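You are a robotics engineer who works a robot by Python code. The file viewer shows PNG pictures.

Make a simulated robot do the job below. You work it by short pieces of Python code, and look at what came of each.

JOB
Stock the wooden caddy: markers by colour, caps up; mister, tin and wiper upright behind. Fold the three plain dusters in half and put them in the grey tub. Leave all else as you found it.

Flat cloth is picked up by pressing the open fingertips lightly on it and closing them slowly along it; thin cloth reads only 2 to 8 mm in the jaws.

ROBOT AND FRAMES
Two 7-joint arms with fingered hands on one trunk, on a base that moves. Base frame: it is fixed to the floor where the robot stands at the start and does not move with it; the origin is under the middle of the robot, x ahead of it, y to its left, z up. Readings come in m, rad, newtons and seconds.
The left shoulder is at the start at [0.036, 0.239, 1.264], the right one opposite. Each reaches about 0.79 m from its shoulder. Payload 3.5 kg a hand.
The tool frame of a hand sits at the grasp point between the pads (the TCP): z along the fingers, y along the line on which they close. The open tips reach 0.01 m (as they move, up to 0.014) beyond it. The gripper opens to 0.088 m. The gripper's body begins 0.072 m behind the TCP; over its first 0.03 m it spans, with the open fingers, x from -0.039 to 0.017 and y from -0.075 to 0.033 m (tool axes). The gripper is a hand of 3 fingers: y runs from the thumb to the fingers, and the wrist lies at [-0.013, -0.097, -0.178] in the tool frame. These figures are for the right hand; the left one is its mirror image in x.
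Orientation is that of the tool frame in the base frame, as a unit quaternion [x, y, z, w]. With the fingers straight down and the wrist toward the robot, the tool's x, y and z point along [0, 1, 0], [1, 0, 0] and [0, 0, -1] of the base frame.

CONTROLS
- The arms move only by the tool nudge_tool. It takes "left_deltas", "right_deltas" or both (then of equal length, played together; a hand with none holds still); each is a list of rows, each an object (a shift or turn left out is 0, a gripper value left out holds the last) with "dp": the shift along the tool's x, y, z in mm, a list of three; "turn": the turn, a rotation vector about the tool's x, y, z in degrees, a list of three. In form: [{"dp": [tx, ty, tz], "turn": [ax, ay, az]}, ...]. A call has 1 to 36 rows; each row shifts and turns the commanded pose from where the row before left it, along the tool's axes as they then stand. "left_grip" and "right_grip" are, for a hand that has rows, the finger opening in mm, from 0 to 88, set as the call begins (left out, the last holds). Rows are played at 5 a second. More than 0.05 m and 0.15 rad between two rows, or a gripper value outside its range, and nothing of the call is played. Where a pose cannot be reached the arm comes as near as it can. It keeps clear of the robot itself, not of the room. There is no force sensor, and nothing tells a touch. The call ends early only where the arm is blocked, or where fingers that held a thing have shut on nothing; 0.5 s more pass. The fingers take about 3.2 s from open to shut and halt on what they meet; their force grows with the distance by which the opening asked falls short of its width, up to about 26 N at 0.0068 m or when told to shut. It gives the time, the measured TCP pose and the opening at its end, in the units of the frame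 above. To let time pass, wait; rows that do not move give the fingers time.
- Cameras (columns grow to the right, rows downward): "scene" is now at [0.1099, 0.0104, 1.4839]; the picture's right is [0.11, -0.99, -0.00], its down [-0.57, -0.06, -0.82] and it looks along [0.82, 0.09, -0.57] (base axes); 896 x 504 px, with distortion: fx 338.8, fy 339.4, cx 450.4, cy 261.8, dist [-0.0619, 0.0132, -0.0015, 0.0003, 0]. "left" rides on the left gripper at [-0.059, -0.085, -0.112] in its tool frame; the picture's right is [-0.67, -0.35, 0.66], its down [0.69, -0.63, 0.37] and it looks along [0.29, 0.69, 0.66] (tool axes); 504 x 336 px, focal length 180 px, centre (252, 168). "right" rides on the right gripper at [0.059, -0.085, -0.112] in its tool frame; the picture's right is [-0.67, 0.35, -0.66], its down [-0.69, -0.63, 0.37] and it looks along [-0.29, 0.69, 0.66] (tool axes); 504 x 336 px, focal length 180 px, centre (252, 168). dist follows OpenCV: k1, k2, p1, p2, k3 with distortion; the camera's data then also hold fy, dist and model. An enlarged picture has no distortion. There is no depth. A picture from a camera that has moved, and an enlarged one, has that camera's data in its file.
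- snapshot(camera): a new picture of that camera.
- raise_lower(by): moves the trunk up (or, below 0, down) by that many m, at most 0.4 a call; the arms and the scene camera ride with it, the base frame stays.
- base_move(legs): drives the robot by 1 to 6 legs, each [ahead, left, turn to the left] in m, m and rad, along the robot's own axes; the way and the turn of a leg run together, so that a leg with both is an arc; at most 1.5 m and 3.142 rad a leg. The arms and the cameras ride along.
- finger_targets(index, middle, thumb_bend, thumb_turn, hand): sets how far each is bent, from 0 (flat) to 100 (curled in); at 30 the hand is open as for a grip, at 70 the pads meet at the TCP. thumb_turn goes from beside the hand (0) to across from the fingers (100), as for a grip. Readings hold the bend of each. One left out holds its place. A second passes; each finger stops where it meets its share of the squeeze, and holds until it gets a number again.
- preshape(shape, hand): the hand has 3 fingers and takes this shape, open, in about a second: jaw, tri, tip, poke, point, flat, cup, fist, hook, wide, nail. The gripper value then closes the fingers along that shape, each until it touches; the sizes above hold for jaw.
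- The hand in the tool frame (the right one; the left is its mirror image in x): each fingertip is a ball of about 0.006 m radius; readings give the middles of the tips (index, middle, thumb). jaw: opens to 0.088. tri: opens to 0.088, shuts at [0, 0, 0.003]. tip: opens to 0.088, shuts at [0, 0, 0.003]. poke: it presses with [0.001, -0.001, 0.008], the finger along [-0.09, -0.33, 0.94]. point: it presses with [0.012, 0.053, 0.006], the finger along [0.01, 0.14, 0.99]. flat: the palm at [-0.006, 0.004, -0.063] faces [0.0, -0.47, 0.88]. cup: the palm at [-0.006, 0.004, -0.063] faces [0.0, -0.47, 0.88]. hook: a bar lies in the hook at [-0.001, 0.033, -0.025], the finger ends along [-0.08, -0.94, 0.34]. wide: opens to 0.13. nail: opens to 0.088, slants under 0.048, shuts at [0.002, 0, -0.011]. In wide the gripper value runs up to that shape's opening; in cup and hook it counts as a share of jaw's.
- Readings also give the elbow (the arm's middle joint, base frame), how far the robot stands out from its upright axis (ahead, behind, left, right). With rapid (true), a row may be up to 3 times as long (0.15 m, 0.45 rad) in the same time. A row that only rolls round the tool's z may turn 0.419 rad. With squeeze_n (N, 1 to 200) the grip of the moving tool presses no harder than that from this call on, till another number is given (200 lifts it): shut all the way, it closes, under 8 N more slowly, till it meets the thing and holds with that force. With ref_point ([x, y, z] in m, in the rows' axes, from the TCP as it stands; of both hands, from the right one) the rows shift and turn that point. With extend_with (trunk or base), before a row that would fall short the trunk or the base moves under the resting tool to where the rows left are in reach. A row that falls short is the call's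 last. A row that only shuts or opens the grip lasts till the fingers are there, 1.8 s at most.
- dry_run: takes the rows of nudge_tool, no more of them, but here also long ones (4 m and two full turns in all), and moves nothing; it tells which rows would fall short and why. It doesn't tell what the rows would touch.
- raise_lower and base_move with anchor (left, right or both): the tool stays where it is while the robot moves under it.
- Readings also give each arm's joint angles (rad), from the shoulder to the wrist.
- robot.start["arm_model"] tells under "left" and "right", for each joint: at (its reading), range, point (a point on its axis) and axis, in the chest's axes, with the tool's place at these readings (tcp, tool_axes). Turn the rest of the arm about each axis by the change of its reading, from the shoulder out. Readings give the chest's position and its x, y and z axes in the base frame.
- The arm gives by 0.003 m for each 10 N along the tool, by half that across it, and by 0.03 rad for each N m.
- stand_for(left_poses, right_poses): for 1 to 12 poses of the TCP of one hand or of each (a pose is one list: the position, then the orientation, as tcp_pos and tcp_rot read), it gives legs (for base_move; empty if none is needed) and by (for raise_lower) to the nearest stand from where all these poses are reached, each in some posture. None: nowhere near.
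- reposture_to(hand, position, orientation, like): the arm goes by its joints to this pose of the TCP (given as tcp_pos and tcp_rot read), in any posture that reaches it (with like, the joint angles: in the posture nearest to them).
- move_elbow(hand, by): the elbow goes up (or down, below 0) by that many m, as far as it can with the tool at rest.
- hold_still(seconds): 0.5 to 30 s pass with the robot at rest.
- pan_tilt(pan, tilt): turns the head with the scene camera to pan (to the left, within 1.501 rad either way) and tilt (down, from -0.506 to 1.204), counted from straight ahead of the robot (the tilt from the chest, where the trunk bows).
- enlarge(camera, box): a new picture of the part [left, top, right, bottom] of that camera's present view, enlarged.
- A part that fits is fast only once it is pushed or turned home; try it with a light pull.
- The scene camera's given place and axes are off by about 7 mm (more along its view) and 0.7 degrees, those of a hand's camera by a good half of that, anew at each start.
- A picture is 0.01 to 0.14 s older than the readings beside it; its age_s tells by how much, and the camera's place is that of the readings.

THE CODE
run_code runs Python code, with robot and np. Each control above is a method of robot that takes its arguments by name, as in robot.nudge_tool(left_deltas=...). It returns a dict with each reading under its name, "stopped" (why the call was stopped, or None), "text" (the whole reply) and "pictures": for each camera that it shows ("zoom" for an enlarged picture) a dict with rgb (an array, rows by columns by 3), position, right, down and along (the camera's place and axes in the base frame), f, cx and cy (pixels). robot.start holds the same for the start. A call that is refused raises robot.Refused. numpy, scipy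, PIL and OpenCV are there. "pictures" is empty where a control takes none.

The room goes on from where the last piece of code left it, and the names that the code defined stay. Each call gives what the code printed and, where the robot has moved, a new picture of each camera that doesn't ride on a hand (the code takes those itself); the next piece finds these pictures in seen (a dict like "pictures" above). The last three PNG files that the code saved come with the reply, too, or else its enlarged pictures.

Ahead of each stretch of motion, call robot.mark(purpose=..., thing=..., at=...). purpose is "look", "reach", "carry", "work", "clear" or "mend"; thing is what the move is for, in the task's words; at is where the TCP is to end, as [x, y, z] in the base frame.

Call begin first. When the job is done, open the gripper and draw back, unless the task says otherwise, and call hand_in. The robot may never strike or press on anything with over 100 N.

Request:
begin()

```text
The code runs in /workdir/runs/start0.
time: 0.0
left_tcp_pos: [0.549, 0.1863, 1.0735]
left_tcp_rot: [0.707, 0.707, -0.001, -0.001]
left_width: 0.0877
left_shape: jaw
left_bend: [30.0, 30.0, 30.0, 97.0]
left_fingertips: [[-0.0048, 0.0493, 0.0029], [0.0094, 0.0497, 0.0032], [0.0005, -0.0502, 0.0012]]
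left_joint angles: [0.75, 0.187, -0.017, 1.773, 0.948, -2.278, 1.072]
left_elbow: [0.253, 0.264, 1.055]
right_tcp_pos: [0.4221, -0.2001, 1.0303]
right_tcp_rot: [0.707, 0.707, 0.0, 0.0]
right_width: 0.0877
right_shape: jaw
right_bend: [30.0, 30.0, 30.0, 97.0]
right_fingertips: [[0.005, 0.0496, 0.0019], [-0.0093, 0.0504, 0.0033], [-0.0005, -0.0498, 0.0005]]
right_joint angles: [0.372, -0.126, 0.08, 2.276, 0.826, -2.494, 0.902]
right_elbow: [0.145, -0.196, 0.985]
trunk travel left (down, up): [-0.335, 0.119]
robot x, y, heading: [0.0006, -0.0032, -0.002]
stands out: [0.61, 0.23, 0.32, 0.3]
chest position: [-0.0153, 0.0002, 1.2601]
chest axes: [[0.9991, 0.0, -0.0416], [0.0, 1.0, -0.0002], [0.0416, 0.0002, 0.9991]]
head pan, tilt: [0.105, 0.565]
at 0 s; pictures: scene
```

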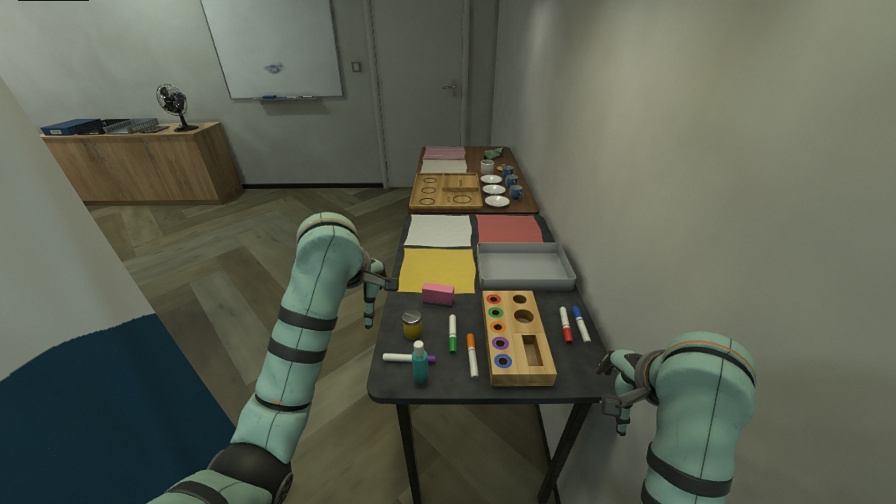

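```python
import os
print(robot.start.keys())
p=robot.start['pictures']['scene']
print({k:(v if k!='rgb' else v.shape) for k,v in p.items()})
print(robot.start['arm_model'])
z1=robot.enlarge(camera='scene',box=[360,270,620,415])
z2=robot.enlarge(camera='scene',box=[370,195,600,325])
z3=robot.enlarge(camera='scene',box=[385,130,565,230])
print(z1['text'])
print({k:(v if k!='rgb' else v.shape) for k,v in z1['pictures']['zoom'].items()})
```

```text
dict_keys(['stopped', 'text', 'time', 'left_tcp_pos', 'left_tcp_rot', 'left_width', 'left_shape', 'left_bend', 'left_fingertips', 'left_joint angles', 'left_elbow', 'right_tcp_pos', 'right_tcp_rot', 'right_width', 'right_shape', 'right_bend', 'right_fingertips', 'right_joint angles', 'right_elbow', 'trunk travel left (down, up)', 'robot x, y, heading', 'stands out', 'chest position', 'chest axes', 'head pan, tilt', 'pictures', 'arm_model'])
{'position': array([0.1099, 0.0104, 1.4839]), 'right': array([ 0.1052, -0.9944, -0.0042]), 'down': array([-0.5668, -0.0565, -0.8219]), 'along': array([ 0.8171,  0.0889, -0.5696]), 'f': 338.8, 'cx': 450.4, 'cy': 261.8, 'fy': 339.4, 'dist': array([-0.0619,  0.0132, -0.0015,  0.0003,  0.    ]), 'model': 'radial', 'age_s': 0.023, 'rgb': (504, 896, 3)}
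{'left': {'at': [0.75049, 0.18605, -0.01833, 1.77273, 0.94684, -2.278, 1.07198], 'range': [[-1.15192, 2.96706], [-0.40143, 2.56563], [-2.56563, 2.56563], [0.03491, 2.51327], [-2.86234, 2.86234], [-2.86234, 2.86234], [-3.00197, 3.00197]], 'point': [[0.0371, 0.1728, 0.0011], [0.0507, 0.2386, 0.0063], [0.1121, 0.2482, -0.0593], [0.2763, 0.2643, -0.1937], [0.3525, 0.2444, -0.1389], [0.4648, 0.1985, 0.013], [0.4997, 0.1985, -0.0295]], 'axis': [[0.0007, -0.9553, -0.2957], [0.7299, -0.2016, 0.6531], [-0.6792, -0.1062, 0.7262], [-0.0904, -0.9698, -0.2264], [-0.5774, 0.2363, -0.7816], [-0.9048, -0.4147, -0.0969], [-0.6352, -0.0006, 0.7723]], 'slides': [False, False, False, False, False, False, False], 'tcp': [0.5691, 0.1859, -0.1606], 'tool_axes': [[-0.0004, 1.0, 0.0005], [0.9991, 0.0004, 0.0425], [0.0425, 0.0005, -0.9991]]}, 'right': {'at': [0.37141, -0.12531, 0.08081, 2.27591, 0.82502, -2.49338, 0.90286], 'range': [[-1.15192, 2.96706], [-0.40143, 2.56563], [-2.56563, 2.56563], [0.03491, 2.51327], [-2.86234, 2.86234], [-2.86234, 2.86234], [-3.00197, 3.00197]], 'point': [[0.0371, -0.1732, 0.0011], [0.0444, -0.2402, 0.0024], [0.0744, -0.2272, -0.0818], [0.1717, -0.1962, -0.2685], [0.2424, -0.1991, -0.2037], [0.3397, -0.2132, -0.036], [0.3746, -0.2131, -0.0784]], 'axis': [[-0.0007, -0.9554, 0.2954], [-0.9311, -0.1072, -0.3487], [0.3326, 0.1435, -0.9321], [0.0743, -0.9893, -0.1258], [0.5005, -0.0721, 0.8628], [0.8426, -0.5366, 0.0461], [0.6359, 0.0002, -0.7717]], 'slides': [False, False, False, False, False, False, False], 'tcp': [0.4442, -0.2004, -0.2094], 'tool_axes': [[0.0003, 1.0, 0.0005], [0.9991, -0.0003, 0.0434], [0.0434, 0.0004, -0.9991]]}}
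3.36 times; it has an f, cx and cy of its own
{'position': array([0.1099, 0.0104, 1.4839]), 'right': array([ 0.1052, -0.9944, -0.0042]), 'down': array([-0.5668, -0.0565, -0.8219]), 'along': array([ 0.8171,  0.0889, -0.5696]), 'f': 1138.7, 'cx': 309.6, 'cy': -25.9, 'age_s': 0.023, 'rgb': (506, 896, 3)}
at 0 s; pictures: 002_zoom.png, 003_zoom.png, 004_zoom.png
```

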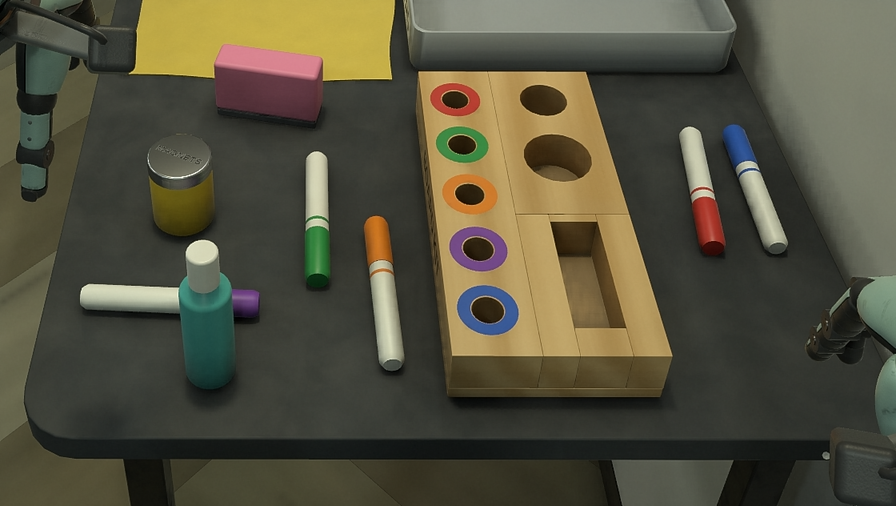

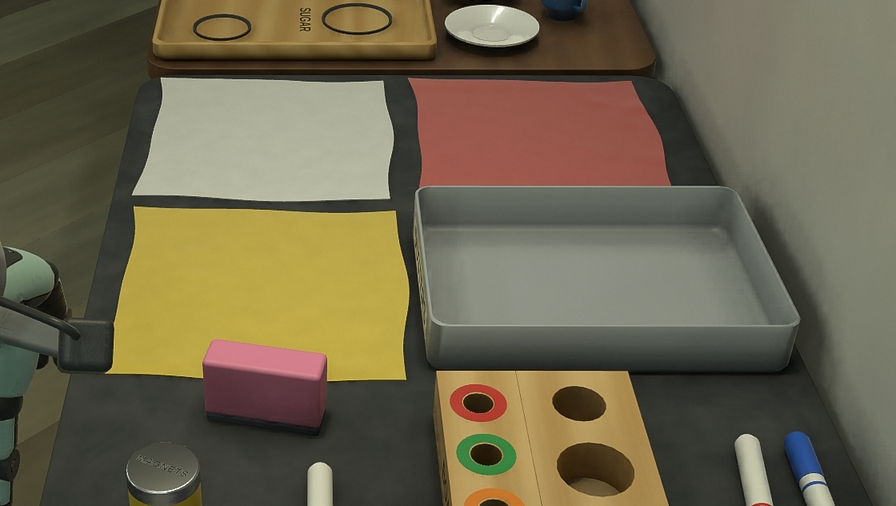

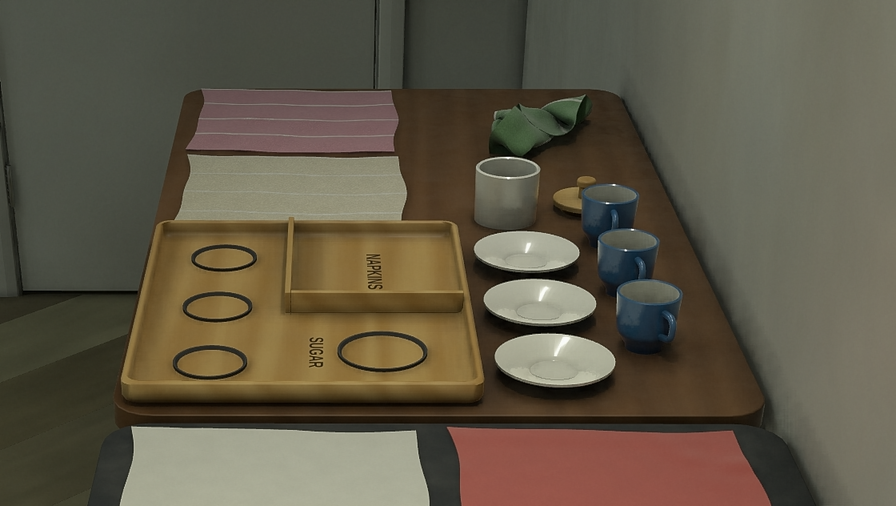

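```python
from PIL import Image
import cv2
def save(p,name,s=1):
    im=Image.fromarray(np.asarray(p['rgb']).astype(np.uint8))
    if s!=1: im=im.resize((int(im.width*s),int(im.height*s)),Image.LANCZOS)
    im.save(name)
L0=robot.snapshot(camera='left')['pictures']['left']
R0=robot.snapshot(camera='right')['pictures']['right']
S0=robot.start['pictures']['scene']
Z1=z1['pictures']['zoom'];Z2=z2['pictures']['zoom']
for p in (L0,R0): print({k:(v if k!='rgb' else v.shape) for k,v in p.items()})
save(L0,'L0.png',2);save(R0,'R0.png',2)
```

```text
{'position': array([0.4641, 0.1277, 1.1855]), 'right': array([-0.3478, -0.6698, -0.6561]), 'down': array([-0.6311,  0.6847, -0.3645]), 'along': array([ 0.6933,  0.2872, -0.6608]), 'f': 179.9, 'cx': 252.0, 'cy': 168.0, 'age_s': 0.031, 'rgb': (336, 504, 3)}
{'position': array([ 0.3366, -0.1413,  1.1419]), 'right': array([ 0.3493, -0.6702,  0.6549]), 'down': array([-0.6285, -0.6859, -0.3668]), 'along': array([ 0.6951, -0.2835, -0.6608]), 'f': 179.9, 'cx': 252.0, 'cy': 168.0, 'age_s': 0.02, 'rgb': (336, 504, 3)}
at 0 s; pictures: L0.png, R0.png
```

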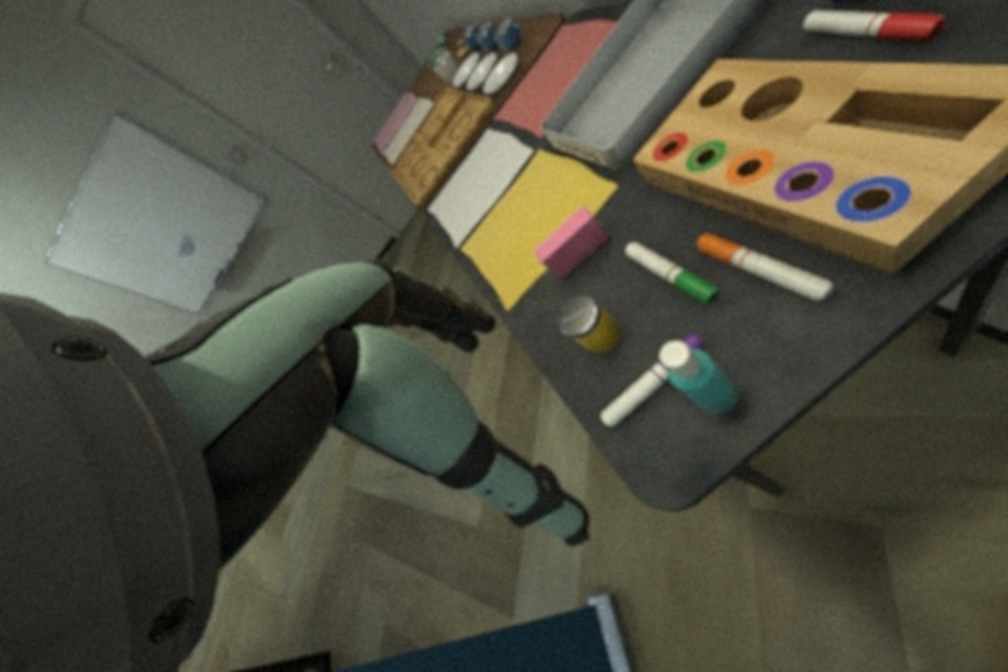

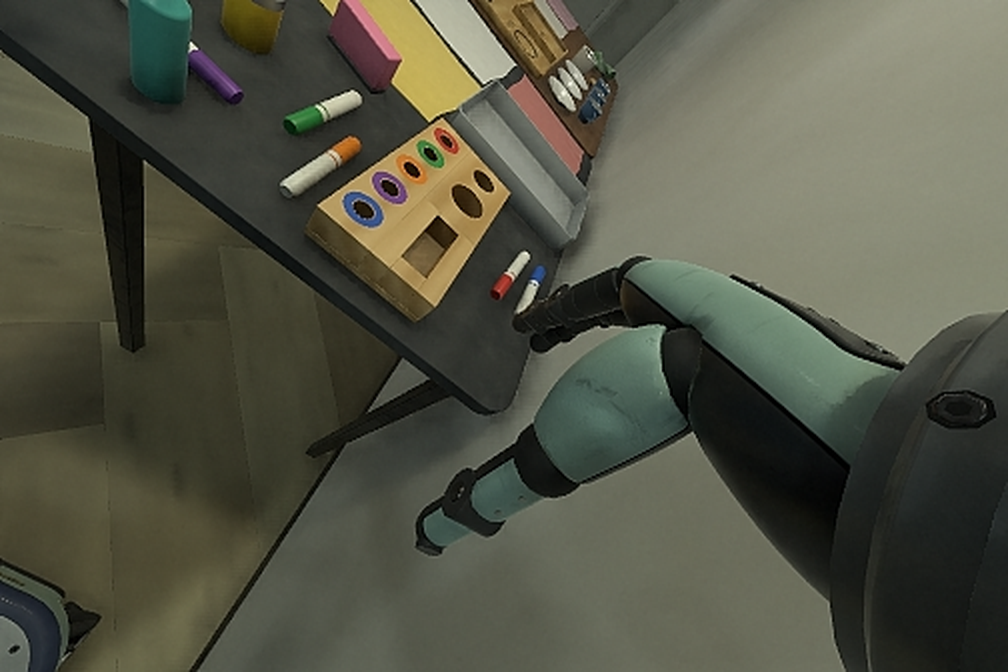

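```python
from scipy.spatial.transform import Rotation as Rot
from scipy.optimize import least_squares
np.set_printoptions(precision=4,suppress=True,linewidth=150)
def ray(p,u,v):
    f=p['f'];fy=p.get('fy',f)
    if 'dist' in p and p['dist'] is not None:
        K=np.array([[f,0,p['cx']],[0,fy,p['cy']],[0,0,1]])
        x,y=cv2.undistortPoints(np.array([[[u,v]]],float),K,np.array(p['dist'],float))[0,0]
    else: x,y=(u-p['cx'])/f,(v-p['cy'])/fy
    d=np.array(p['right'])*x+np.array(p['down'])*y+np.array(p['along'])
    return np.array(p['position'],float),d/np.linalg.norm(d)
def onz(p,u,v,z):
    o,d=ray(p,u,v);return o+d*(z-o[2])/d[2]
def proj(p,X):
    X=np.array(X,float)-p['position']
    x,y,z=X@p['right'],X@p['down'],X@p['along'];x/=z;y/=z
    if 'dist' in p:
        k1,k2,p1,p2,k3=p['dist'];r=x*x+y*y;s=1+k1*r+k2*r*r+k3*r**3
        x,y=x*s+2*p1*x*y+p2*(r+2*x*x),y*s+p1*(r+2*y*y)+2*p2*x*y
    return np.array([p['f']*x+p['cx'],p.get('fy',p['f'])*y+p['cy']])
def tri(*obs):
    A=np.zeros((3,3));b=np.zeros(3);rs=[]
    for p,u,v in obs:
        o,d=ray(p,u,v);M=np.eye(3)-np.outer(d,d);A+=M;b+=M@o;rs.append((o,M))
    X=np.linalg.solve(A,b)
    return X,np.array([np.linalg.norm(M@(X-o)) for o,M in rs])
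def zoom(cam,box): return robot.enlarge(camera=cam,box=box)['pictures']['zoom']
ZL=zoom('left',[290,0,504,160]); ZR=zoom('right',[120,20,300,170])
ZL2=zoom('left',[250,90,430,230])
```

```text
at 0 s; pictures: 007_zoom.png, 008_zoom.png, 009_zoom.png
```

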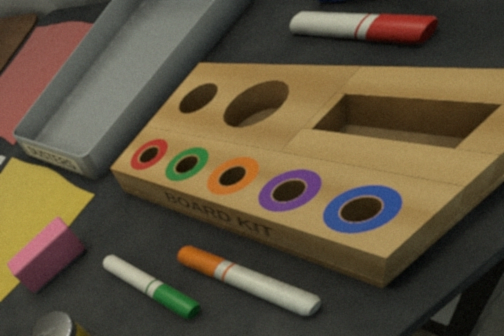

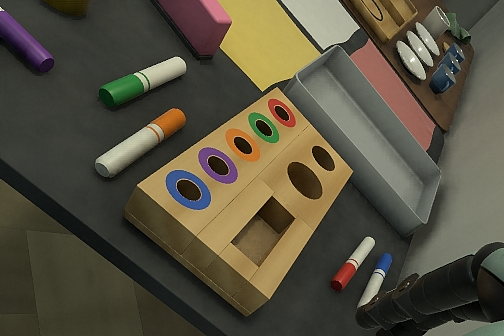

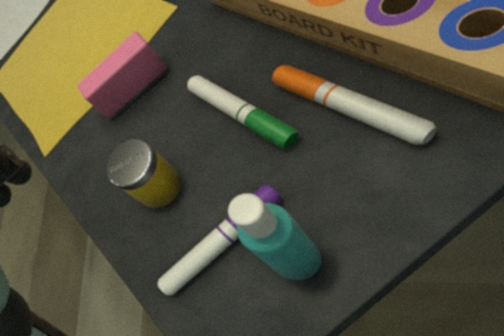

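```python
pts={'red':[(Z1,455,99),(ZL,149,154),(ZR,282,113)],
'green':[(Z1,462,145),(ZL,187,164),(ZR,263,128)],
'orange':[(Z1,469.5,194),(ZL,233,176),(ZR,242.5,145)],
'purple':[(Z1,478,248.5),(ZL,289.5,190.5),(ZR,218,166)],
'blue':[(Z1,488,309.5),(ZL,361,209),(ZR,188,190)],
'h1':[(Z1,543,100),(ZL,198,98),(ZR,323,158.5)],
'h2':[(Z1,557.5,157.5),(ZL,256.5,104),(ZR,305,181)],
'cNL_top':[(Z1,452,356),(ZL,388,258),(ZR,137,185)],
'cNL_bot':[(Z1,448,396),(ZL,383,288),(ZR,124,215)],
'cNR_top':[(Z1,671.5,356),(ZR,269,299)],
'cNR_bot':[(Z1,660,396),(ZR,247,316)],
'cFL_top':[(Z1,419,71),(ZL,111,168),(ZR,277,87)],
'cFR_top':[(Z1,586,72),(ZL,200,62),(ZR,353,171)],
}
for k,o in pts.items():
    X,r=tri(*o);print(k,X,r*1000)
A=zoom('scene',[375,305,495,395]);B=zoom('scene',[470,280,605,395]);C=zoom('scene',[395,270,475,350])
```

```text
red [ 0.8449 -0.0372  0.8488] [5.7988 3.3061 2.9712]
green [ 0.7896 -0.0421  0.8488] [4.9723 2.6395 2.6059]
orange [ 0.7355 -0.0471  0.8493] [4.6129 2.4462 2.5946]
purple [ 0.6823 -0.0524  0.8484] [4.3295 2.0695 2.5767]
blue [ 0.6285 -0.0574  0.8484] [3.4254 1.3855 2.2515]
h1 [ 0.8516 -0.111   0.848 ] [6.0341 3.0294 3.4595]
h2 [ 0.7823 -0.1175  0.8484] [5.6747 2.924  3.4393]
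cNL_top [ 0.5887 -0.0331  0.8485] [3.1565 1.4442 2.0477]
cNL_bot [ 0.5902 -0.0337  0.8032] [3.4582 1.6974 2.3782]
cNR_top [ 0.6361 -0.1856  0.8088] [0.4378 0.4378]
cNR_bot [ 0.6344 -0.1849  0.7639] [1.1695 1.1695]
cFL_top [ 0.88   -0.0062  0.8478] [5.9025 3.7406 2.7458]
cFR_top [ 0.8916 -0.1504  0.8489] [6.1175 2.8992 3.6971]
at 0 s; pictures: 010_zoom.png, 011_zoom.png, 012_zoom.png
```

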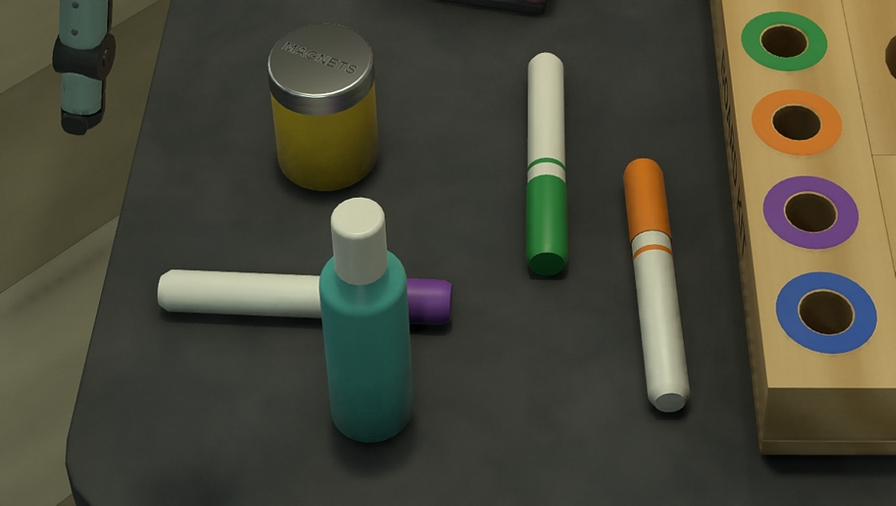

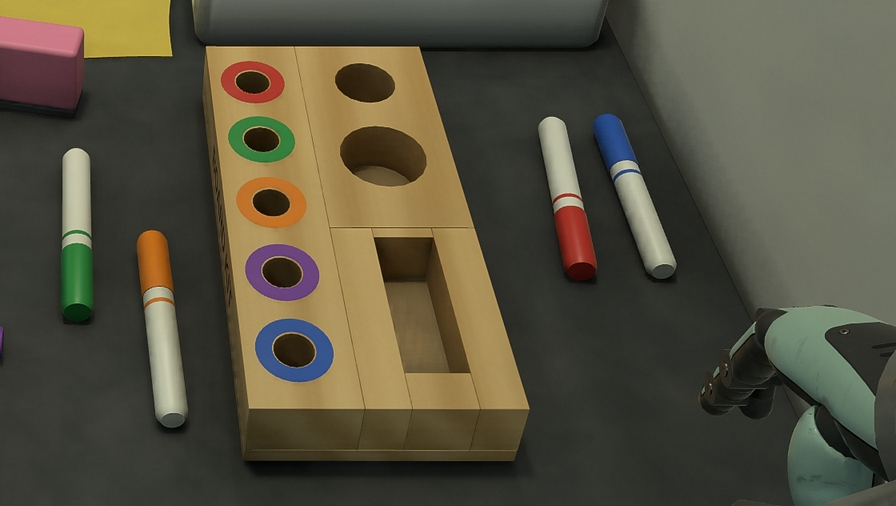

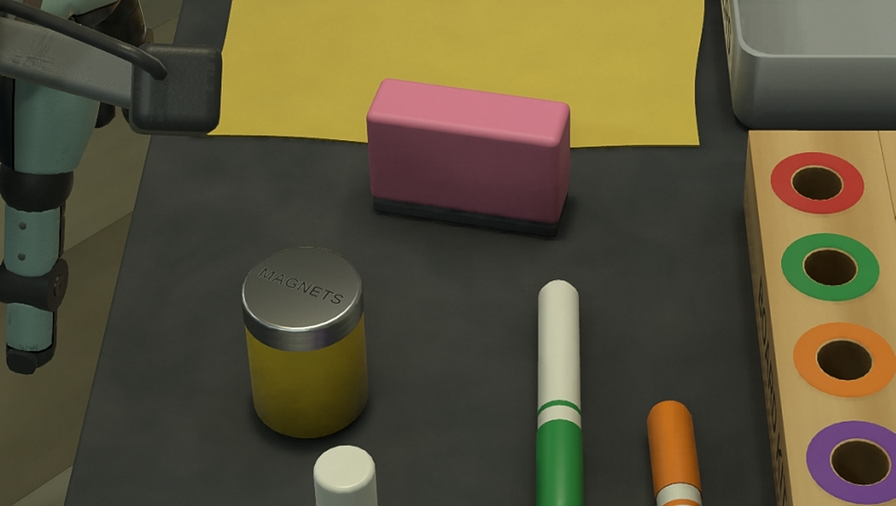

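```python
T=0.802
print('left wall corner floor (L0)',onz(L0,300,298,0.0),onz(L0,300,298,0.08),onz(L0,170,333,0.0))
for uv in [(0,75),(155,315),(235,425)]:
    o,d=ray(S0,*uv);print(uv,d,np.degrees(np.arctan2(d[1],d[0])))
print('L0 edge',[np.degrees(np.arctan2(*ray(L0,*uv)[1][[1,0]])) for uv in [(304,298),(314,335)]])
for n,(p,u,v) in {'tabNL':(Z1,60,438),'tabN':(Z1,800,440),'tabL1':(Z1,26,400),'tabL2':(Z1,95,90),'tabL3':(Z2,140,85),'tabR1':(Z1,850,280),'tabR2':(Z2,680,100),'tabF':(Z2,400,76),
 'yNL':(C,208,135),'yNR':(Z2,406,379),'yFL':(Z2,134,207),'yFR':(Z2,396,211),
 'wNL':(Z2,132,194),'wNR':(Z2,390,199),'wFL':(Z2,162,78),'wFR':(Z2,384,81),
 'rFL':(Z2,408,78),'rFR':(Z2,632,81),'rR':(Z2,670,185),'rL':(Z2,421,185)}.items():
    print(n,onz(p,u,v,T))
print('right wall floor',[onz(R0,u/2,v/2,0.0) for u,v in [(192,671),(330,455),(400,362)]])
print('right wall floor S',[onz(S0,u,v,0.0) for u,v in [(556,503),(539,410)]])
print('legs',onz(R0,132/2,350/2,0),onz(R0,312/2,455/2,0),onz(L0,950/2,352/2,0),onz(L0,780/2,492/2,0))
print('tub', tri((Z2,428,325),(ZL,100,150),(ZR,290,80)))
for z in (0.84,0.85,0.86): print([onz(Z2,u,v,z) for u,v in [(426,325),(802,325),(414,186),(738,186)]])
print('tub bottom',onz(Z2,432,369,T),onz(Z2,790,369,T))
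print('cabinet',onz(S0,225,205,0),onz(S0,85,205,0),onz(S0,245,188,0),onz(S0,385,188,0))
```

```text
left wall corner floor (L0) [0.6199 0.7783 0.    ] [0.6094 0.7344 0.08  ] [0.9291 2.2064 0.    ]
(0, 75) [ 0.5425  0.839  -0.0431] 57.11363978647046
(155, 315) [ 0.4599  0.7238 -0.5144] 57.56740302641085
(235, 425) [ 0.3567  0.5527 -0.7532] 57.15971832355472
L0 edge [np.float64(76.91832759753811), np.float64(91.02748921256124)]
tabNL [0.5349 0.2246 0.802 ]
tabN [ 0.5836 -0.2619  0.802 ]
tabL1 [0.5606 0.2559 0.802 ]
tabL2 [0.8829 0.2932 0.802 ]
tabL3 [1.4155 0.3485 0.802 ]
tabR1 [ 0.725  -0.3323  0.802 ]
tabR2 [ 1.4382 -0.2583  0.802 ]
tabF [1.4668 0.0547 0.802 ]
yNL [0.9084 0.2674 0.802 ]
yNR [0.926  0.0228 0.802 ]
yFL [1.1599 0.299  0.802 ]
yFR [1.1779 0.0442 0.802 ]
wNL [1.1833 0.3062 0.802 ]
wNR [1.1992 0.0512 0.802 ]
wFL [1.4352 0.327  0.802 ]
wFR [1.4524 0.0723 0.802 ]
rFL [1.4626 0.0453 0.802 ]
rFR [ 1.4799 -0.2096  0.802 ]
rR [ 1.253  -0.2257  0.802 ]
rL [1.2286 0.0218 0.802 ]
right wall floor [array([ 0.1963, -0.3893,  0.    ]), array([ 0.6674, -0.3348,  0.    ]), array([ 1.0514, -0.3228,  0.    ])]
right wall floor S [array([ 0.6545, -0.3352,  0.    ]), array([ 1.0501, -0.3076,  0.    ])]
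legs [0.598  0.1819 0.    ] [ 0.6402 -0.2954  0.    ] [ 0.6503 -0.2801  0.    ] [0.6012 0.1907 0.    ]
tub (array([ 0.9027, -0.0066,  0.8638]), array([0.0174, 0.01  , 0.0084]))
[array([0.9499, 0.0092, 0.84  ]), array([ 0.9801, -0.2925,  0.84  ]), array([1.1638, 0.0277, 0.84  ]), array([ 1.1938, -0.2759,  0.84  ])]
[array([0.9368, 0.0092, 0.85  ]), array([ 0.9666, -0.2878,  0.85  ]), array([1.1474, 0.0274, 0.85  ]), array([ 1.177 , -0.2715,  0.85  ])]
[array([0.9238, 0.0092, 0.86  ]), array([ 0.9531, -0.2831,  0.86  ]), array([1.1311, 0.0271, 0.86  ]), array([ 1.1601, -0.267 ,  0.86  ])]
tub bottom [0.9409 0.0023 0.802 ] [ 0.9702 -0.2888  0.802 ]
cabinet [ 3.0441  2.7242 -0.    ] [2.9205 4.3874 0.    ] [3.4979 2.7874 0.    ] [3.618  1.1313 0.    ]
at 0 s; pictures: none, as the robot has not moved
```

```python
AM=robot.start['arm_model']
def fk(hand,q,full=False):
    m=AM[hand];R=np.eye(3);t=np.zeros(3);P=[];Ax=[]
    for i in range(7):
        a=np.array(m['axis'][i]);a=a/np.linalg.norm(a);p=np.array(m['point'][i])
        P.append(R@p+t);Ax.append(R@a)
        Ri=Rot.from_rotvec(a*(q[i]-m['at'][i])).as_matrix()
        t=t+R@(p-Ri@p);R=R@Ri
    pos=R@np.array(m['tcp'])+t;Rt=R@np.array(m['tool_axes']).T
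    return (pos,Rt,np.array(P),np.array(Ax)) if full else (pos,Rt)
def chest(st): return np.array(st['chest position']),np.array(st['chest axes']).T
st=robot.start
for h in ('left','right'):
    c,Rc=chest(st);p,R,P,Ax=fk(h,st[h+'_joint angles'],True)
    print(h,c+Rc@p,st[h+'_tcp_pos'],'\n',(Rc@P.T).T+c)
    print(np.linalg.norm(P[3]-P[1]),np.linalg.norm(P[5]-P[3]))
dq=[0.707,0.707,0,0]
for x in (0.55,0.65,0.75,0.85,1.05,1.3):
    r=robot.stand_for(right_poses=[[x,-0.15,0.81]+dq]);print(x,r['text'] if isinstance(r,dict) else r)
print('base bit',[onz(R0,50,310,z) for z in (0,0.1,0.2,0.3)])
ZB=zoom('right',[0,250,129,336])
```

```text
left [0.5466 0.1867 1.0759] [0.549, 0.1863, 1.0735] 
 [[0.0218 0.173  1.2596]
 [0.0356 0.2388 1.2642]
 [0.0942 0.2485 1.1961]
 [0.2526 0.2648 1.055 ]
 [0.3311 0.2451 1.1066]
 [0.4496 0.1994 1.2537]
 [0.4827 0.1994 1.2098]]
0.30258197369224016 0.2873791607748278
right [ 0.4198 -0.1996  1.0327] [0.4221, -0.2001, 1.0303] 
 [[ 0.0218 -0.173   1.2597]
 [ 0.0292 -0.24    1.2607]
 [ 0.0557 -0.2269  1.1753]
 [ 0.1452 -0.1958  0.9848]
 [ 0.2185 -0.1986  1.0467]
 [ 0.3226 -0.2126  1.2103]
 [ 0.3557 -0.2125  1.1665]]
0.30253611664346225 0.2873486643500517
0.55 legs: []
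by: -0.1
0.65 legs: []
by: -0.2
0.75 legs: [[0.075, 0.0, 0.0]]
by: -0.3
0.85 legs: [[0.15, 0.0, 0.0]]
by: -0.3
1.05 legs: [[0.375, -0.075, 0.0]]
by: -0.3
1.3 legs: [[0.825, 0.45, 0.0]]
by: -0.2
base bit [array([ 0.2057, -0.1903,  0.    ]), array([ 0.2172, -0.186 ,  0.1   ]), array([ 0.2286, -0.1817,  0.2   ]), array([ 0.2401, -0.1774,  0.3   ])]
at 0 s; pictures: scene, 019_zoom.png
```

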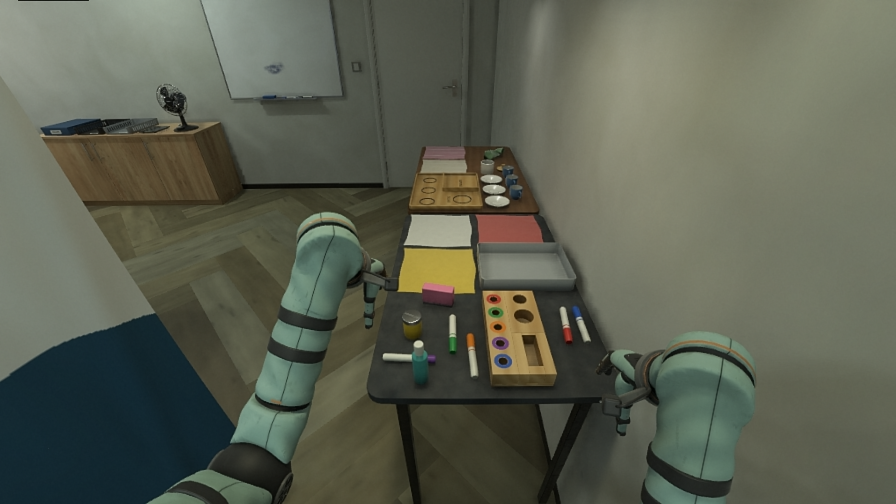

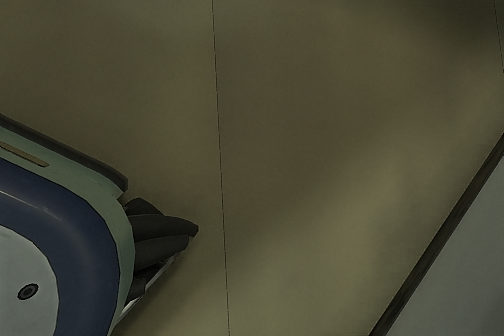

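```python
robot.mark(purpose='look',thing='way to the long side of the table',at=list(st['left_tcp_pos']))
st=robot.pan_tilt(pan=0.6,tilt=1.1)
print(st['text'])
S1=st['pictures']['scene']
print({k:(v if k!='rgb' else v.shape) for k,v in S1.items()})
```

```text
time: 1.4
left_tcp_pos: [0.5493, 0.1863, 1.0738]
left_tcp_rot: [0.707, 0.707, -0.001, -0.001]
left_width: 0.0877
left_shape: jaw
left_bend: [30.0, 30.0, 30.0, 97.0]
left_fingertips: [[-0.0048, 0.0493, 0.0029], [0.0094, 0.0497, 0.0032], [0.0005, -0.0502, 0.0012]]
left_joint angles: [0.752, 0.185, -0.017, 1.772, 0.948, -2.279, 1.072]
left_elbow: [0.253, 0.264, 1.055]
right_tcp_pos: [0.4223, -0.2, 1.0305]
right_tcp_rot: [0.707, 0.707, -0.001, -0.001]
right_width: 0.0877
right_shape: jaw
right_bend: [30.0, 30.0, 30.0, 97.0]
right_fingertips: [[0.005, 0.0496, 0.0019], [-0.0093, 0.0504, 0.0033], [-0.0005, -0.0498, 0.0005]]
right_joint angles: [0.374, -0.127, 0.082, 2.274, 0.826, -2.496, 0.902]
right_elbow: [0.146, -0.196, 0.985]
trunk travel left (down, up): [-0.335, 0.119]
robot x, y, heading: [0.0006, -0.0032, -0.002]
stands out: [0.61, 0.23, 0.32, 0.3]
chest position: [-0.0153, 0.0002, 1.2601]
chest axes: [[0.9991, 0.0, -0.0417], [0.0, 1.0, -0.0002], [0.0417, 0.0002, 0.9991]]
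head pan, tilt: [0.6, 1.1]
Traceback (most recent call last):
  File "code7", line 4, in <module>
    S1=st['pictures']['scene']
       ~~~~~~~~~~~~~~^^^^^^^^^
KeyError: 'scene'
at 1 s; pictures: scene
```

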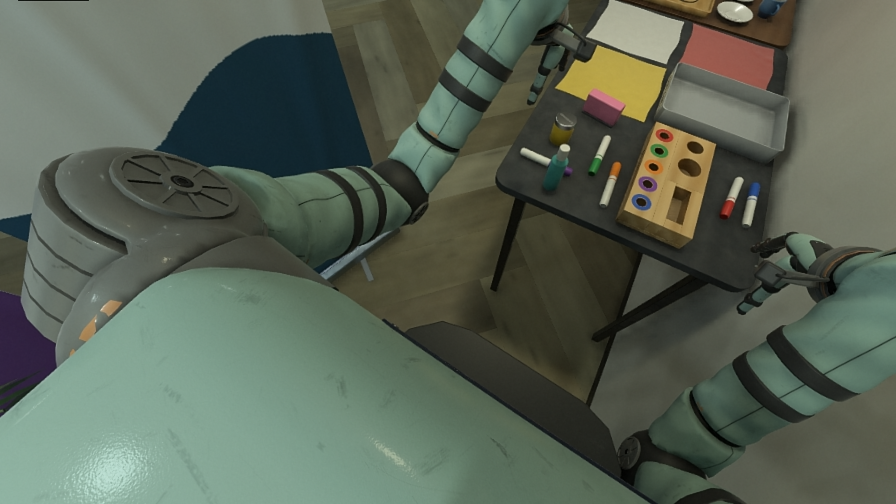

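```python
S1=seen['scene']
for n,uv in {'foot tip':(371,280),'foot root':(363,262),'base end':(400,229),'base 2':(327,277),'leg':(494,290),'leg2':(596,340),'wheel':(388,323),'wallfloor':(590,405),'wf2':(640,260)}.items():
    print(n,onz(S1,*uv,0.0))
print('tab',[onz(S1,*uv,T) for uv in [(497,178),(510,192),(735,290),(605,2)]])
print([onz(S1,440,322,z) for z in (0.3,0.6,0.9,1.1)],[onz(S1,590,410,z) for z in (0.3,0.6,0.9,1.1)])
D=zoom('scene',[290,190,520,340])
for x,y in [(0.75,-0.25),(0.75,0.0),(0.75,0.2),(1.3,-0.1),(1.3,0.15)]:
    q=list(Rot.from_matrix(np.array([[1,0,0],[0,-1,0],[0,0,-1]]).T).as_quat())
    r=robot.stand_for(right_poses=[[x,y,0.81]+q]);print(x,y,r['text'].replace('\n',' '))
```

```text
foot tip [0.3219 0.6982 0.    ]
foot root [0.3711 0.7894 0.    ]
base end [0.6114 0.7533 0.    ]
base 2 [0.2166 0.8811 0.    ]
leg [0.5964 0.2025 0.    ]
leg2 [ 0.6442 -0.2767  0.    ]
wheel [0.208  0.5056 0.    ]
wallfloor [ 0.394  -0.3672  0.    ]
wf2 [ 1.1075 -0.2945  0.    ]
tab [array([0.5448, 0.25  , 0.802 ]), array([0.5267, 0.2044, 0.802 ]), array([ 0.5742, -0.2998,  0.802 ]), array([1.3936, 0.3298, 0.802 ])]
[array([0.2829, 0.2613, 0.3   ]), array([0.2262, 0.2026, 0.6   ]), array([0.1696, 0.1439, 0.9   ]), array([0.1318, 0.1047, 1.1   ])] [array([ 0.3127, -0.2893,  0.3   ]), array([ 0.2482, -0.2032,  0.6   ]), array([ 0.1837, -0.1172,  0.9   ]), array([ 0.1407, -0.0598,  1.1   ])]
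0.75 -0.25 legs: [[0.15, 0.0, 0.0]] by: -0.3
0.75 0.0 legs: [[0.225, 0.15, 0.0]] by: -0.2
0.75 0.2 legs: [[0.3, 0.225, 0.0]] by: -0.2
1.3 -0.1 legs: [[0.825, 0.45, 0.0]] by: -0.2
1.3 0.15 legs: [[0.75, 0.45, 0.0]] by: -0.2
at 1 s; pictures: scene, 023_zoom.png
```

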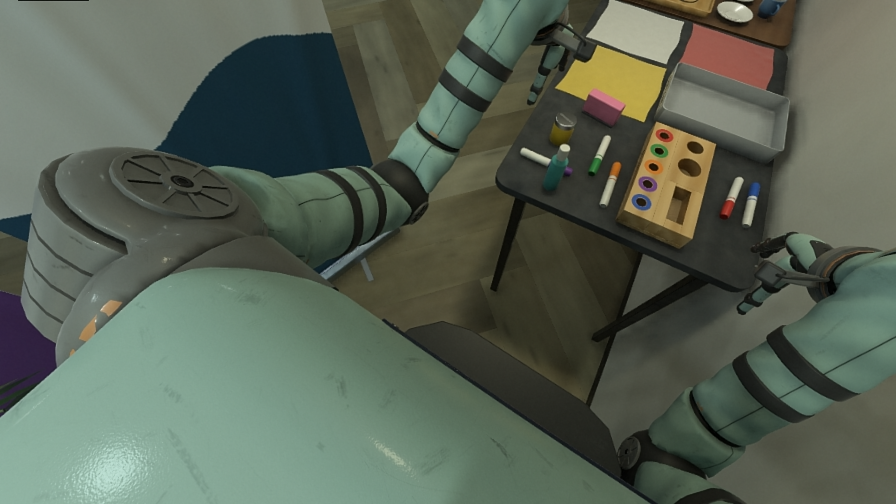

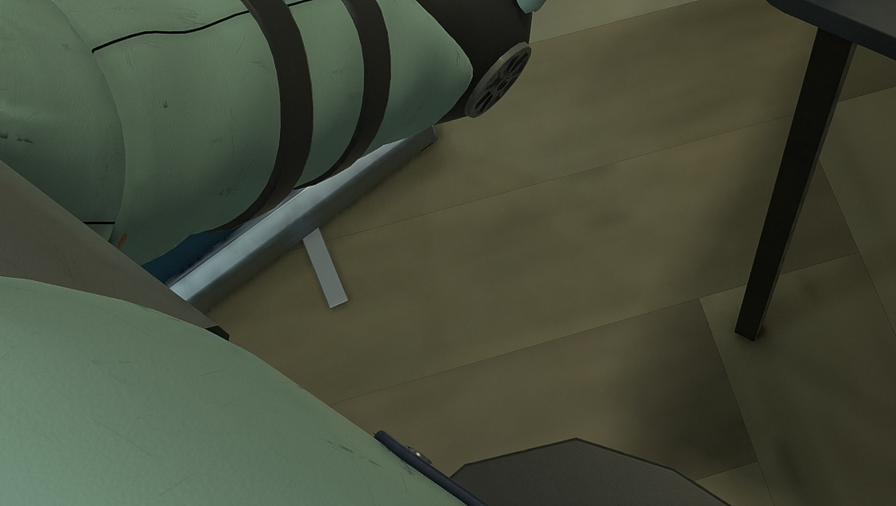

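```python
print('wheel',[onz(ZB,198,232,z) for z in (0.0,0.05,0.1)])
print('body corner',[[onz(ZB,u,v,z) for z in (0.1,0.15,0.2)] for u,v in [(127,185),(0,113),(135,250),(112,333)]])
for n,uv in {'foot tip1':(331,308),'foot tip2':(348,301),'root1':(303,240),'root2':(321,236),'base end':(438,143),'base 2':(205,312),'leg1':(735,333),'leg2':(753,341),'leg3':(764,327)}.items():
    print(n,onz(D,*uv,0.0))
robot.mark(purpose='look',thing='way to the long side of the table',at=list(st['left_tcp_pos']))
st=robot.pan_tilt(pan=1.45,tilt=0.55)
```

```text
wheel [array([ 0.2078, -0.1905,  0.    ]), array([ 0.2134, -0.1884,  0.05  ]), array([ 0.2191, -0.1862,  0.1   ])]
body corner [[array([ 0.226 , -0.1165,  0.1   ]), array([ 0.2313, -0.1177,  0.15  ]), array([ 0.2366, -0.1189,  0.2   ])], [array([ 0.2317, -0.0071,  0.1   ]), array([ 0.2367, -0.0136,  0.15  ]), array([ 0.2417, -0.02  ,  0.2   ])], [array([ 0.1954, -0.1592,  0.1   ]), array([ 0.2022, -0.1583,  0.15  ]), array([ 0.209 , -0.1575,  0.2   ])], [array([ 0.1513, -0.1924,  0.1   ]), array([ 0.1602, -0.19  ,  0.15  ]), array([ 0.1691, -0.1875,  0.2   ])]]
foot tip1 [0.3092 0.7003 0.    ]
foot tip2 [0.3305 0.6874 0.    ]
root1 [0.3667 0.8013 0.    ]
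root2 [0.3859 0.7839 0.    ]
base end [0.5993 0.7384 0.    ]
base 2 [0.2067 0.8424 0.    ]
leg1 [0.5889 0.218  0.    ]
leg2 [0.5927 0.1918 0.    ]
leg3 [0.6183 0.1899 0.    ]
at 3 s; pictures: scene
```

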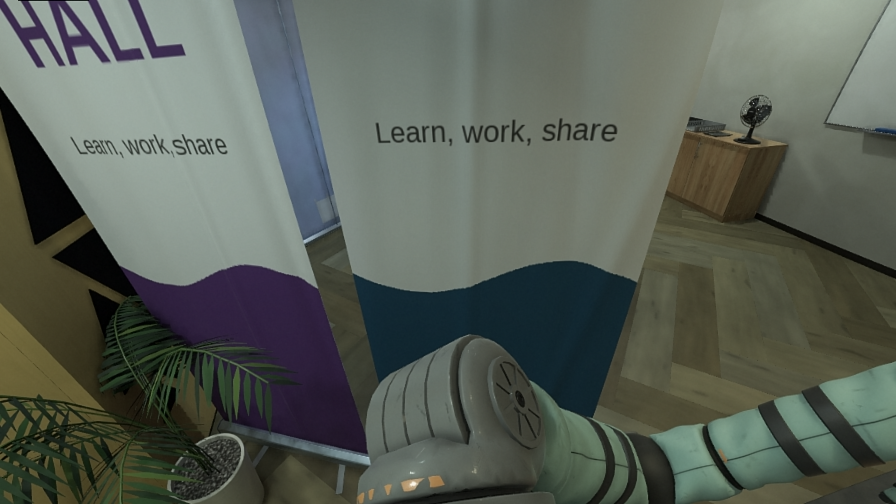

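```python
S2=seen['scene']
from scipy import ndimage as ndi
HUE={'red':(178,7),'green':(66,18),'orange':(12,4.5),'purple':(138,14),'blue':(110,10)}
def colmask(rgb,col):
    im=cv2.GaussianBlur(np.asarray(rgb).astype(np.uint8),(0,0),0.8)
    hsv=cv2.cvtColor(im,cv2.COLOR_RGB2HSV).astype(float)
    h0,dh=HUE[col];d=np.abs((hsv[...,0]-h0+90)%180-90)
    smin={'orange':150,'red':120}.get(col,70)
    return (d<=dh)&(hsv[...,1]>smin)&(hsv[...,2]>45)
def rays(p,uv):
    uv=np.asarray(uv,float).reshape(-1,2);f=p['f'];fy=p.get('fy',f)
    if 'dist' in p:
        K=np.array([[f,0,p['cx']],[0,fy,p['cy']],[0,0,1]])
        xy=cv2.undistortPoints(uv[:,None,:].copy(),K,np.array(p['dist'],float))[:,0]
    else: xy=(uv-[p['cx'],p['cy']])/[f,fy]
    return xy[:,:1]*p['right']+xy[:,1:]*p['down']+p['along']
def onzs(p,uv,z):
    d=rays(p,uv);return p['position']+d*((z-p['position'][2])/d[:,2:3])
def ring_edge(p,X,r=0.0215,rw=0.005,n=72):
    # rectify the plane round X, find the outer colour edge along spokes, fit a circle
    img=np.asarray(p['rgb']).astype(np.float32);c=np.array(X,float)
    for it in range(3):
        th=np.linspace(0,2*np.pi,n,endpoint=False);rr=np.linspace(r-rw,r+rw,41)
        P=c+np.stack([np.cos(th)[:,None]*rr,np.sin(th)[:,None]*rr,0*th[:,None]*rr],-1)
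        uv=projs(p,P.reshape(-1,3)).reshape(n,41,2)
        ok=((uv>1)&(uv<np.array(img.shape[1::-1])-2)).all((1,2))
        v=cv2.remap(img,uv[...,0].astype(np.float32),uv[...,1].astype(np.float32),cv2.INTER_LINEAR)
        if ok.sum()<20: return None
        ci=np.median(v[ok,:4].reshape(-1,3),0);co=np.median(v[ok,-4:].reshape(-1,3),0)
        s=(v-co)@(ci-co)/((ci-co)@(ci-co)+1e-6)
        good=ok&(np.abs(s[:,:3].mean(1)-1)<0.3)&(np.abs(s[:,-3:].mean(1))<0.3)
        if good.sum()<20: return None
        e=rr[0]+np.clip(s,0,1).mean(1)*(rr[-1]-rr[0])
        E=c[:2]+np.stack([np.cos(th)*e,np.sin(th)*e],1)[good]
        f=least_squares(lambda w:np.linalg.norm(E-w[:2],axis=1)-w[2],[c[0],c[1],r],loss='soft_l1',f_scale=0.0003)
        c[:2]=f.x[:2];r=f.x[2]
    return c,r,good.sum(),np.std(f.fun)
def projs(p,X):
    X=np.asarray(X,float)-p['position']
    x,y,z=X@p['right'],X@p['down'],X@p['along'];x=x/z;y=y/z
    if 'dist' in p:
        k1,k2,p1,p2,k3=p['dist'];r=x*x+y*y;s=1+k1*r+k2*r*r+k3*r**3
        x,y=x*s+2*p1*x*y+p2*(r+2*x*x),y*s+p1*(r+2*y*y)+2*p2*x*y
    return np.stack([p['f']*x+p['cx'],p.get('fy',p['f'])*y+p['cy']],-1)
def find_ring(p,col,X):
    m=colmask(p['rgb'],col);lab,n=ndi.label(m)
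    best=None
    for i in range(1,n+1):
        vv,uu=np.nonzero(lab==i)
        if len(vv)<12: continue
        P=onzs(p,np.stack([uu,vv],1),X[2]);
        c=(P.max(0)+P.min(0))/2;d=np.linalg.norm(c-X)
        if d<0.03 and (best is None or len(vv)>best[1]): best=(c,len(vv))
    if best is None: return None
    return ring_edge(p,best[0])
RG={k:tri(*pts[k])[0] for k in HUE}
def zoom_at(cam,p,X,half):
    u,v=proj(p,X);H,W=p['rgb'].shape[:2];hw=half*W/H
    u=min(max(u,hw),W-hw);v=min(max(v,half),H-half)
    return zoom(cam,[int(u-hw),int(v-half),int(u+hw),int(v+half)])
ZLr=zoom_at('left',L0,RG['orange']*0.5+RG['purple']*0.5,50);ZRr=zoom_at('right',R0,RG['orange'],40)
for nm,p in [('B',B),('S1',S1),('ZL',ZLr),('ZR',ZRr)]:
    for k in HUE: print(nm,k,find_ring(p,k,RG[k]))
F1=zoom('left',[340,140,504,270]);F2=zoom('left',[260,270,359,336]);F3=zoom('right',[30,140,210,260])
```

```text
B red (array([ 0.8488, -0.0322,  0.8488]), np.float64(0.021185206225122592), np.int64(72), np.float64(0.0002818947921049251))
B green (array([ 0.7943, -0.0379,  0.8488]), np.float64(0.021150523423894233), np.int64(72), np.float64(0.00027389296191393823))
B orange (array([ 0.7396, -0.0437,  0.8493]), np.float64(0.021234348583339543), np.int64(72), np.float64(0.00047448445704215104))
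B purple (array([ 0.6858, -0.0492,  0.8484]), np.float64(0.021226013816908314), np.int64(72), np.float64(0.00029747712159809876))
B blue (array([ 0.6316, -0.0547,  0.8484]), np.float64(0.021104495356711037), np.int64(72), np.float64(0.00024303532567105372))
S1 red None
S1 green (array([ 0.7878, -0.0348,  0.8488]), np.float64(0.0207264110400226), np.int64(72), np.float64(0.00034081026943534793))
S1 orange (array([ 0.7338, -0.0403,  0.8493]), np.float64(0.02119223928562636), np.int64(65), np.float64(0.0005275247152346687))
S1 purple (array([ 0.6806, -0.0456,  0.8484]), np.float64(0.02082990720889114), np.int64(72), np.float64(0.0004059501789124529))
S1 blue (array([ 0.627 , -0.0509,  0.8484]), np.float64(0.020781963969019195), np.int64(72), np.float64(0.0002884924905730496))
ZL red (array([ 0.8421, -0.0387,  0.8488]), np.float64(0.020575011428545495), np.int64(72), np.float64(0.000301609689546371))
ZL green (array([ 0.7886, -0.0435,  0.8488]), np.float64(0.02051297918685773), np.int64(72), np.float64(0.00024142793725468798))
ZL orange (array([ 0.7347, -0.0484,  0.8493]), np.float64(0.02080108506314641), np.int64(72), np.float64(0.00046782671906490356))
ZL purple (array([ 0.6815, -0.0534,  0.8484]), np.float64(0.020822227088443154), np.int64(72), np.float64(0.00025403637324738956))
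ZL blue (array([ 0.6279, -0.0583,  0.8484]), np.float64(0.020727125123896614), np.int64(69), np.float64(0.00019179530418458657))
ZR red (array([ 0.8444, -0.0402,  0.8488]), np.float64(0.021139763842470554), np.int64(72), np.float64(0.00028210593184791355))
ZR green (array([ 0.7902, -0.0451,  0.8488]), np.float64(0.02113070119601544), np.int64(72), np.float64(0.00022240115279305775))
ZR orange (array([ 0.7352, -0.0503,  0.8493]), np.float64(0.021271202769546714), np.int64(72), np.float64(0.00048742810201650216))
ZR purple (array([ 0.6818, -0.0547,  0.8484]), np.float64(0.021263321367152036), np.int64(72), np.float64(0.00026599893351261626))
ZR blue (array([ 0.6275, -0.0596,  0.8484]), np.float64(0.021184645977588165), np.int64(72), np.float64(0.00018829278967470847))
at 3 s; pictures: 034_zoom.png, 035_zoom.png, 036_zoom.png
```

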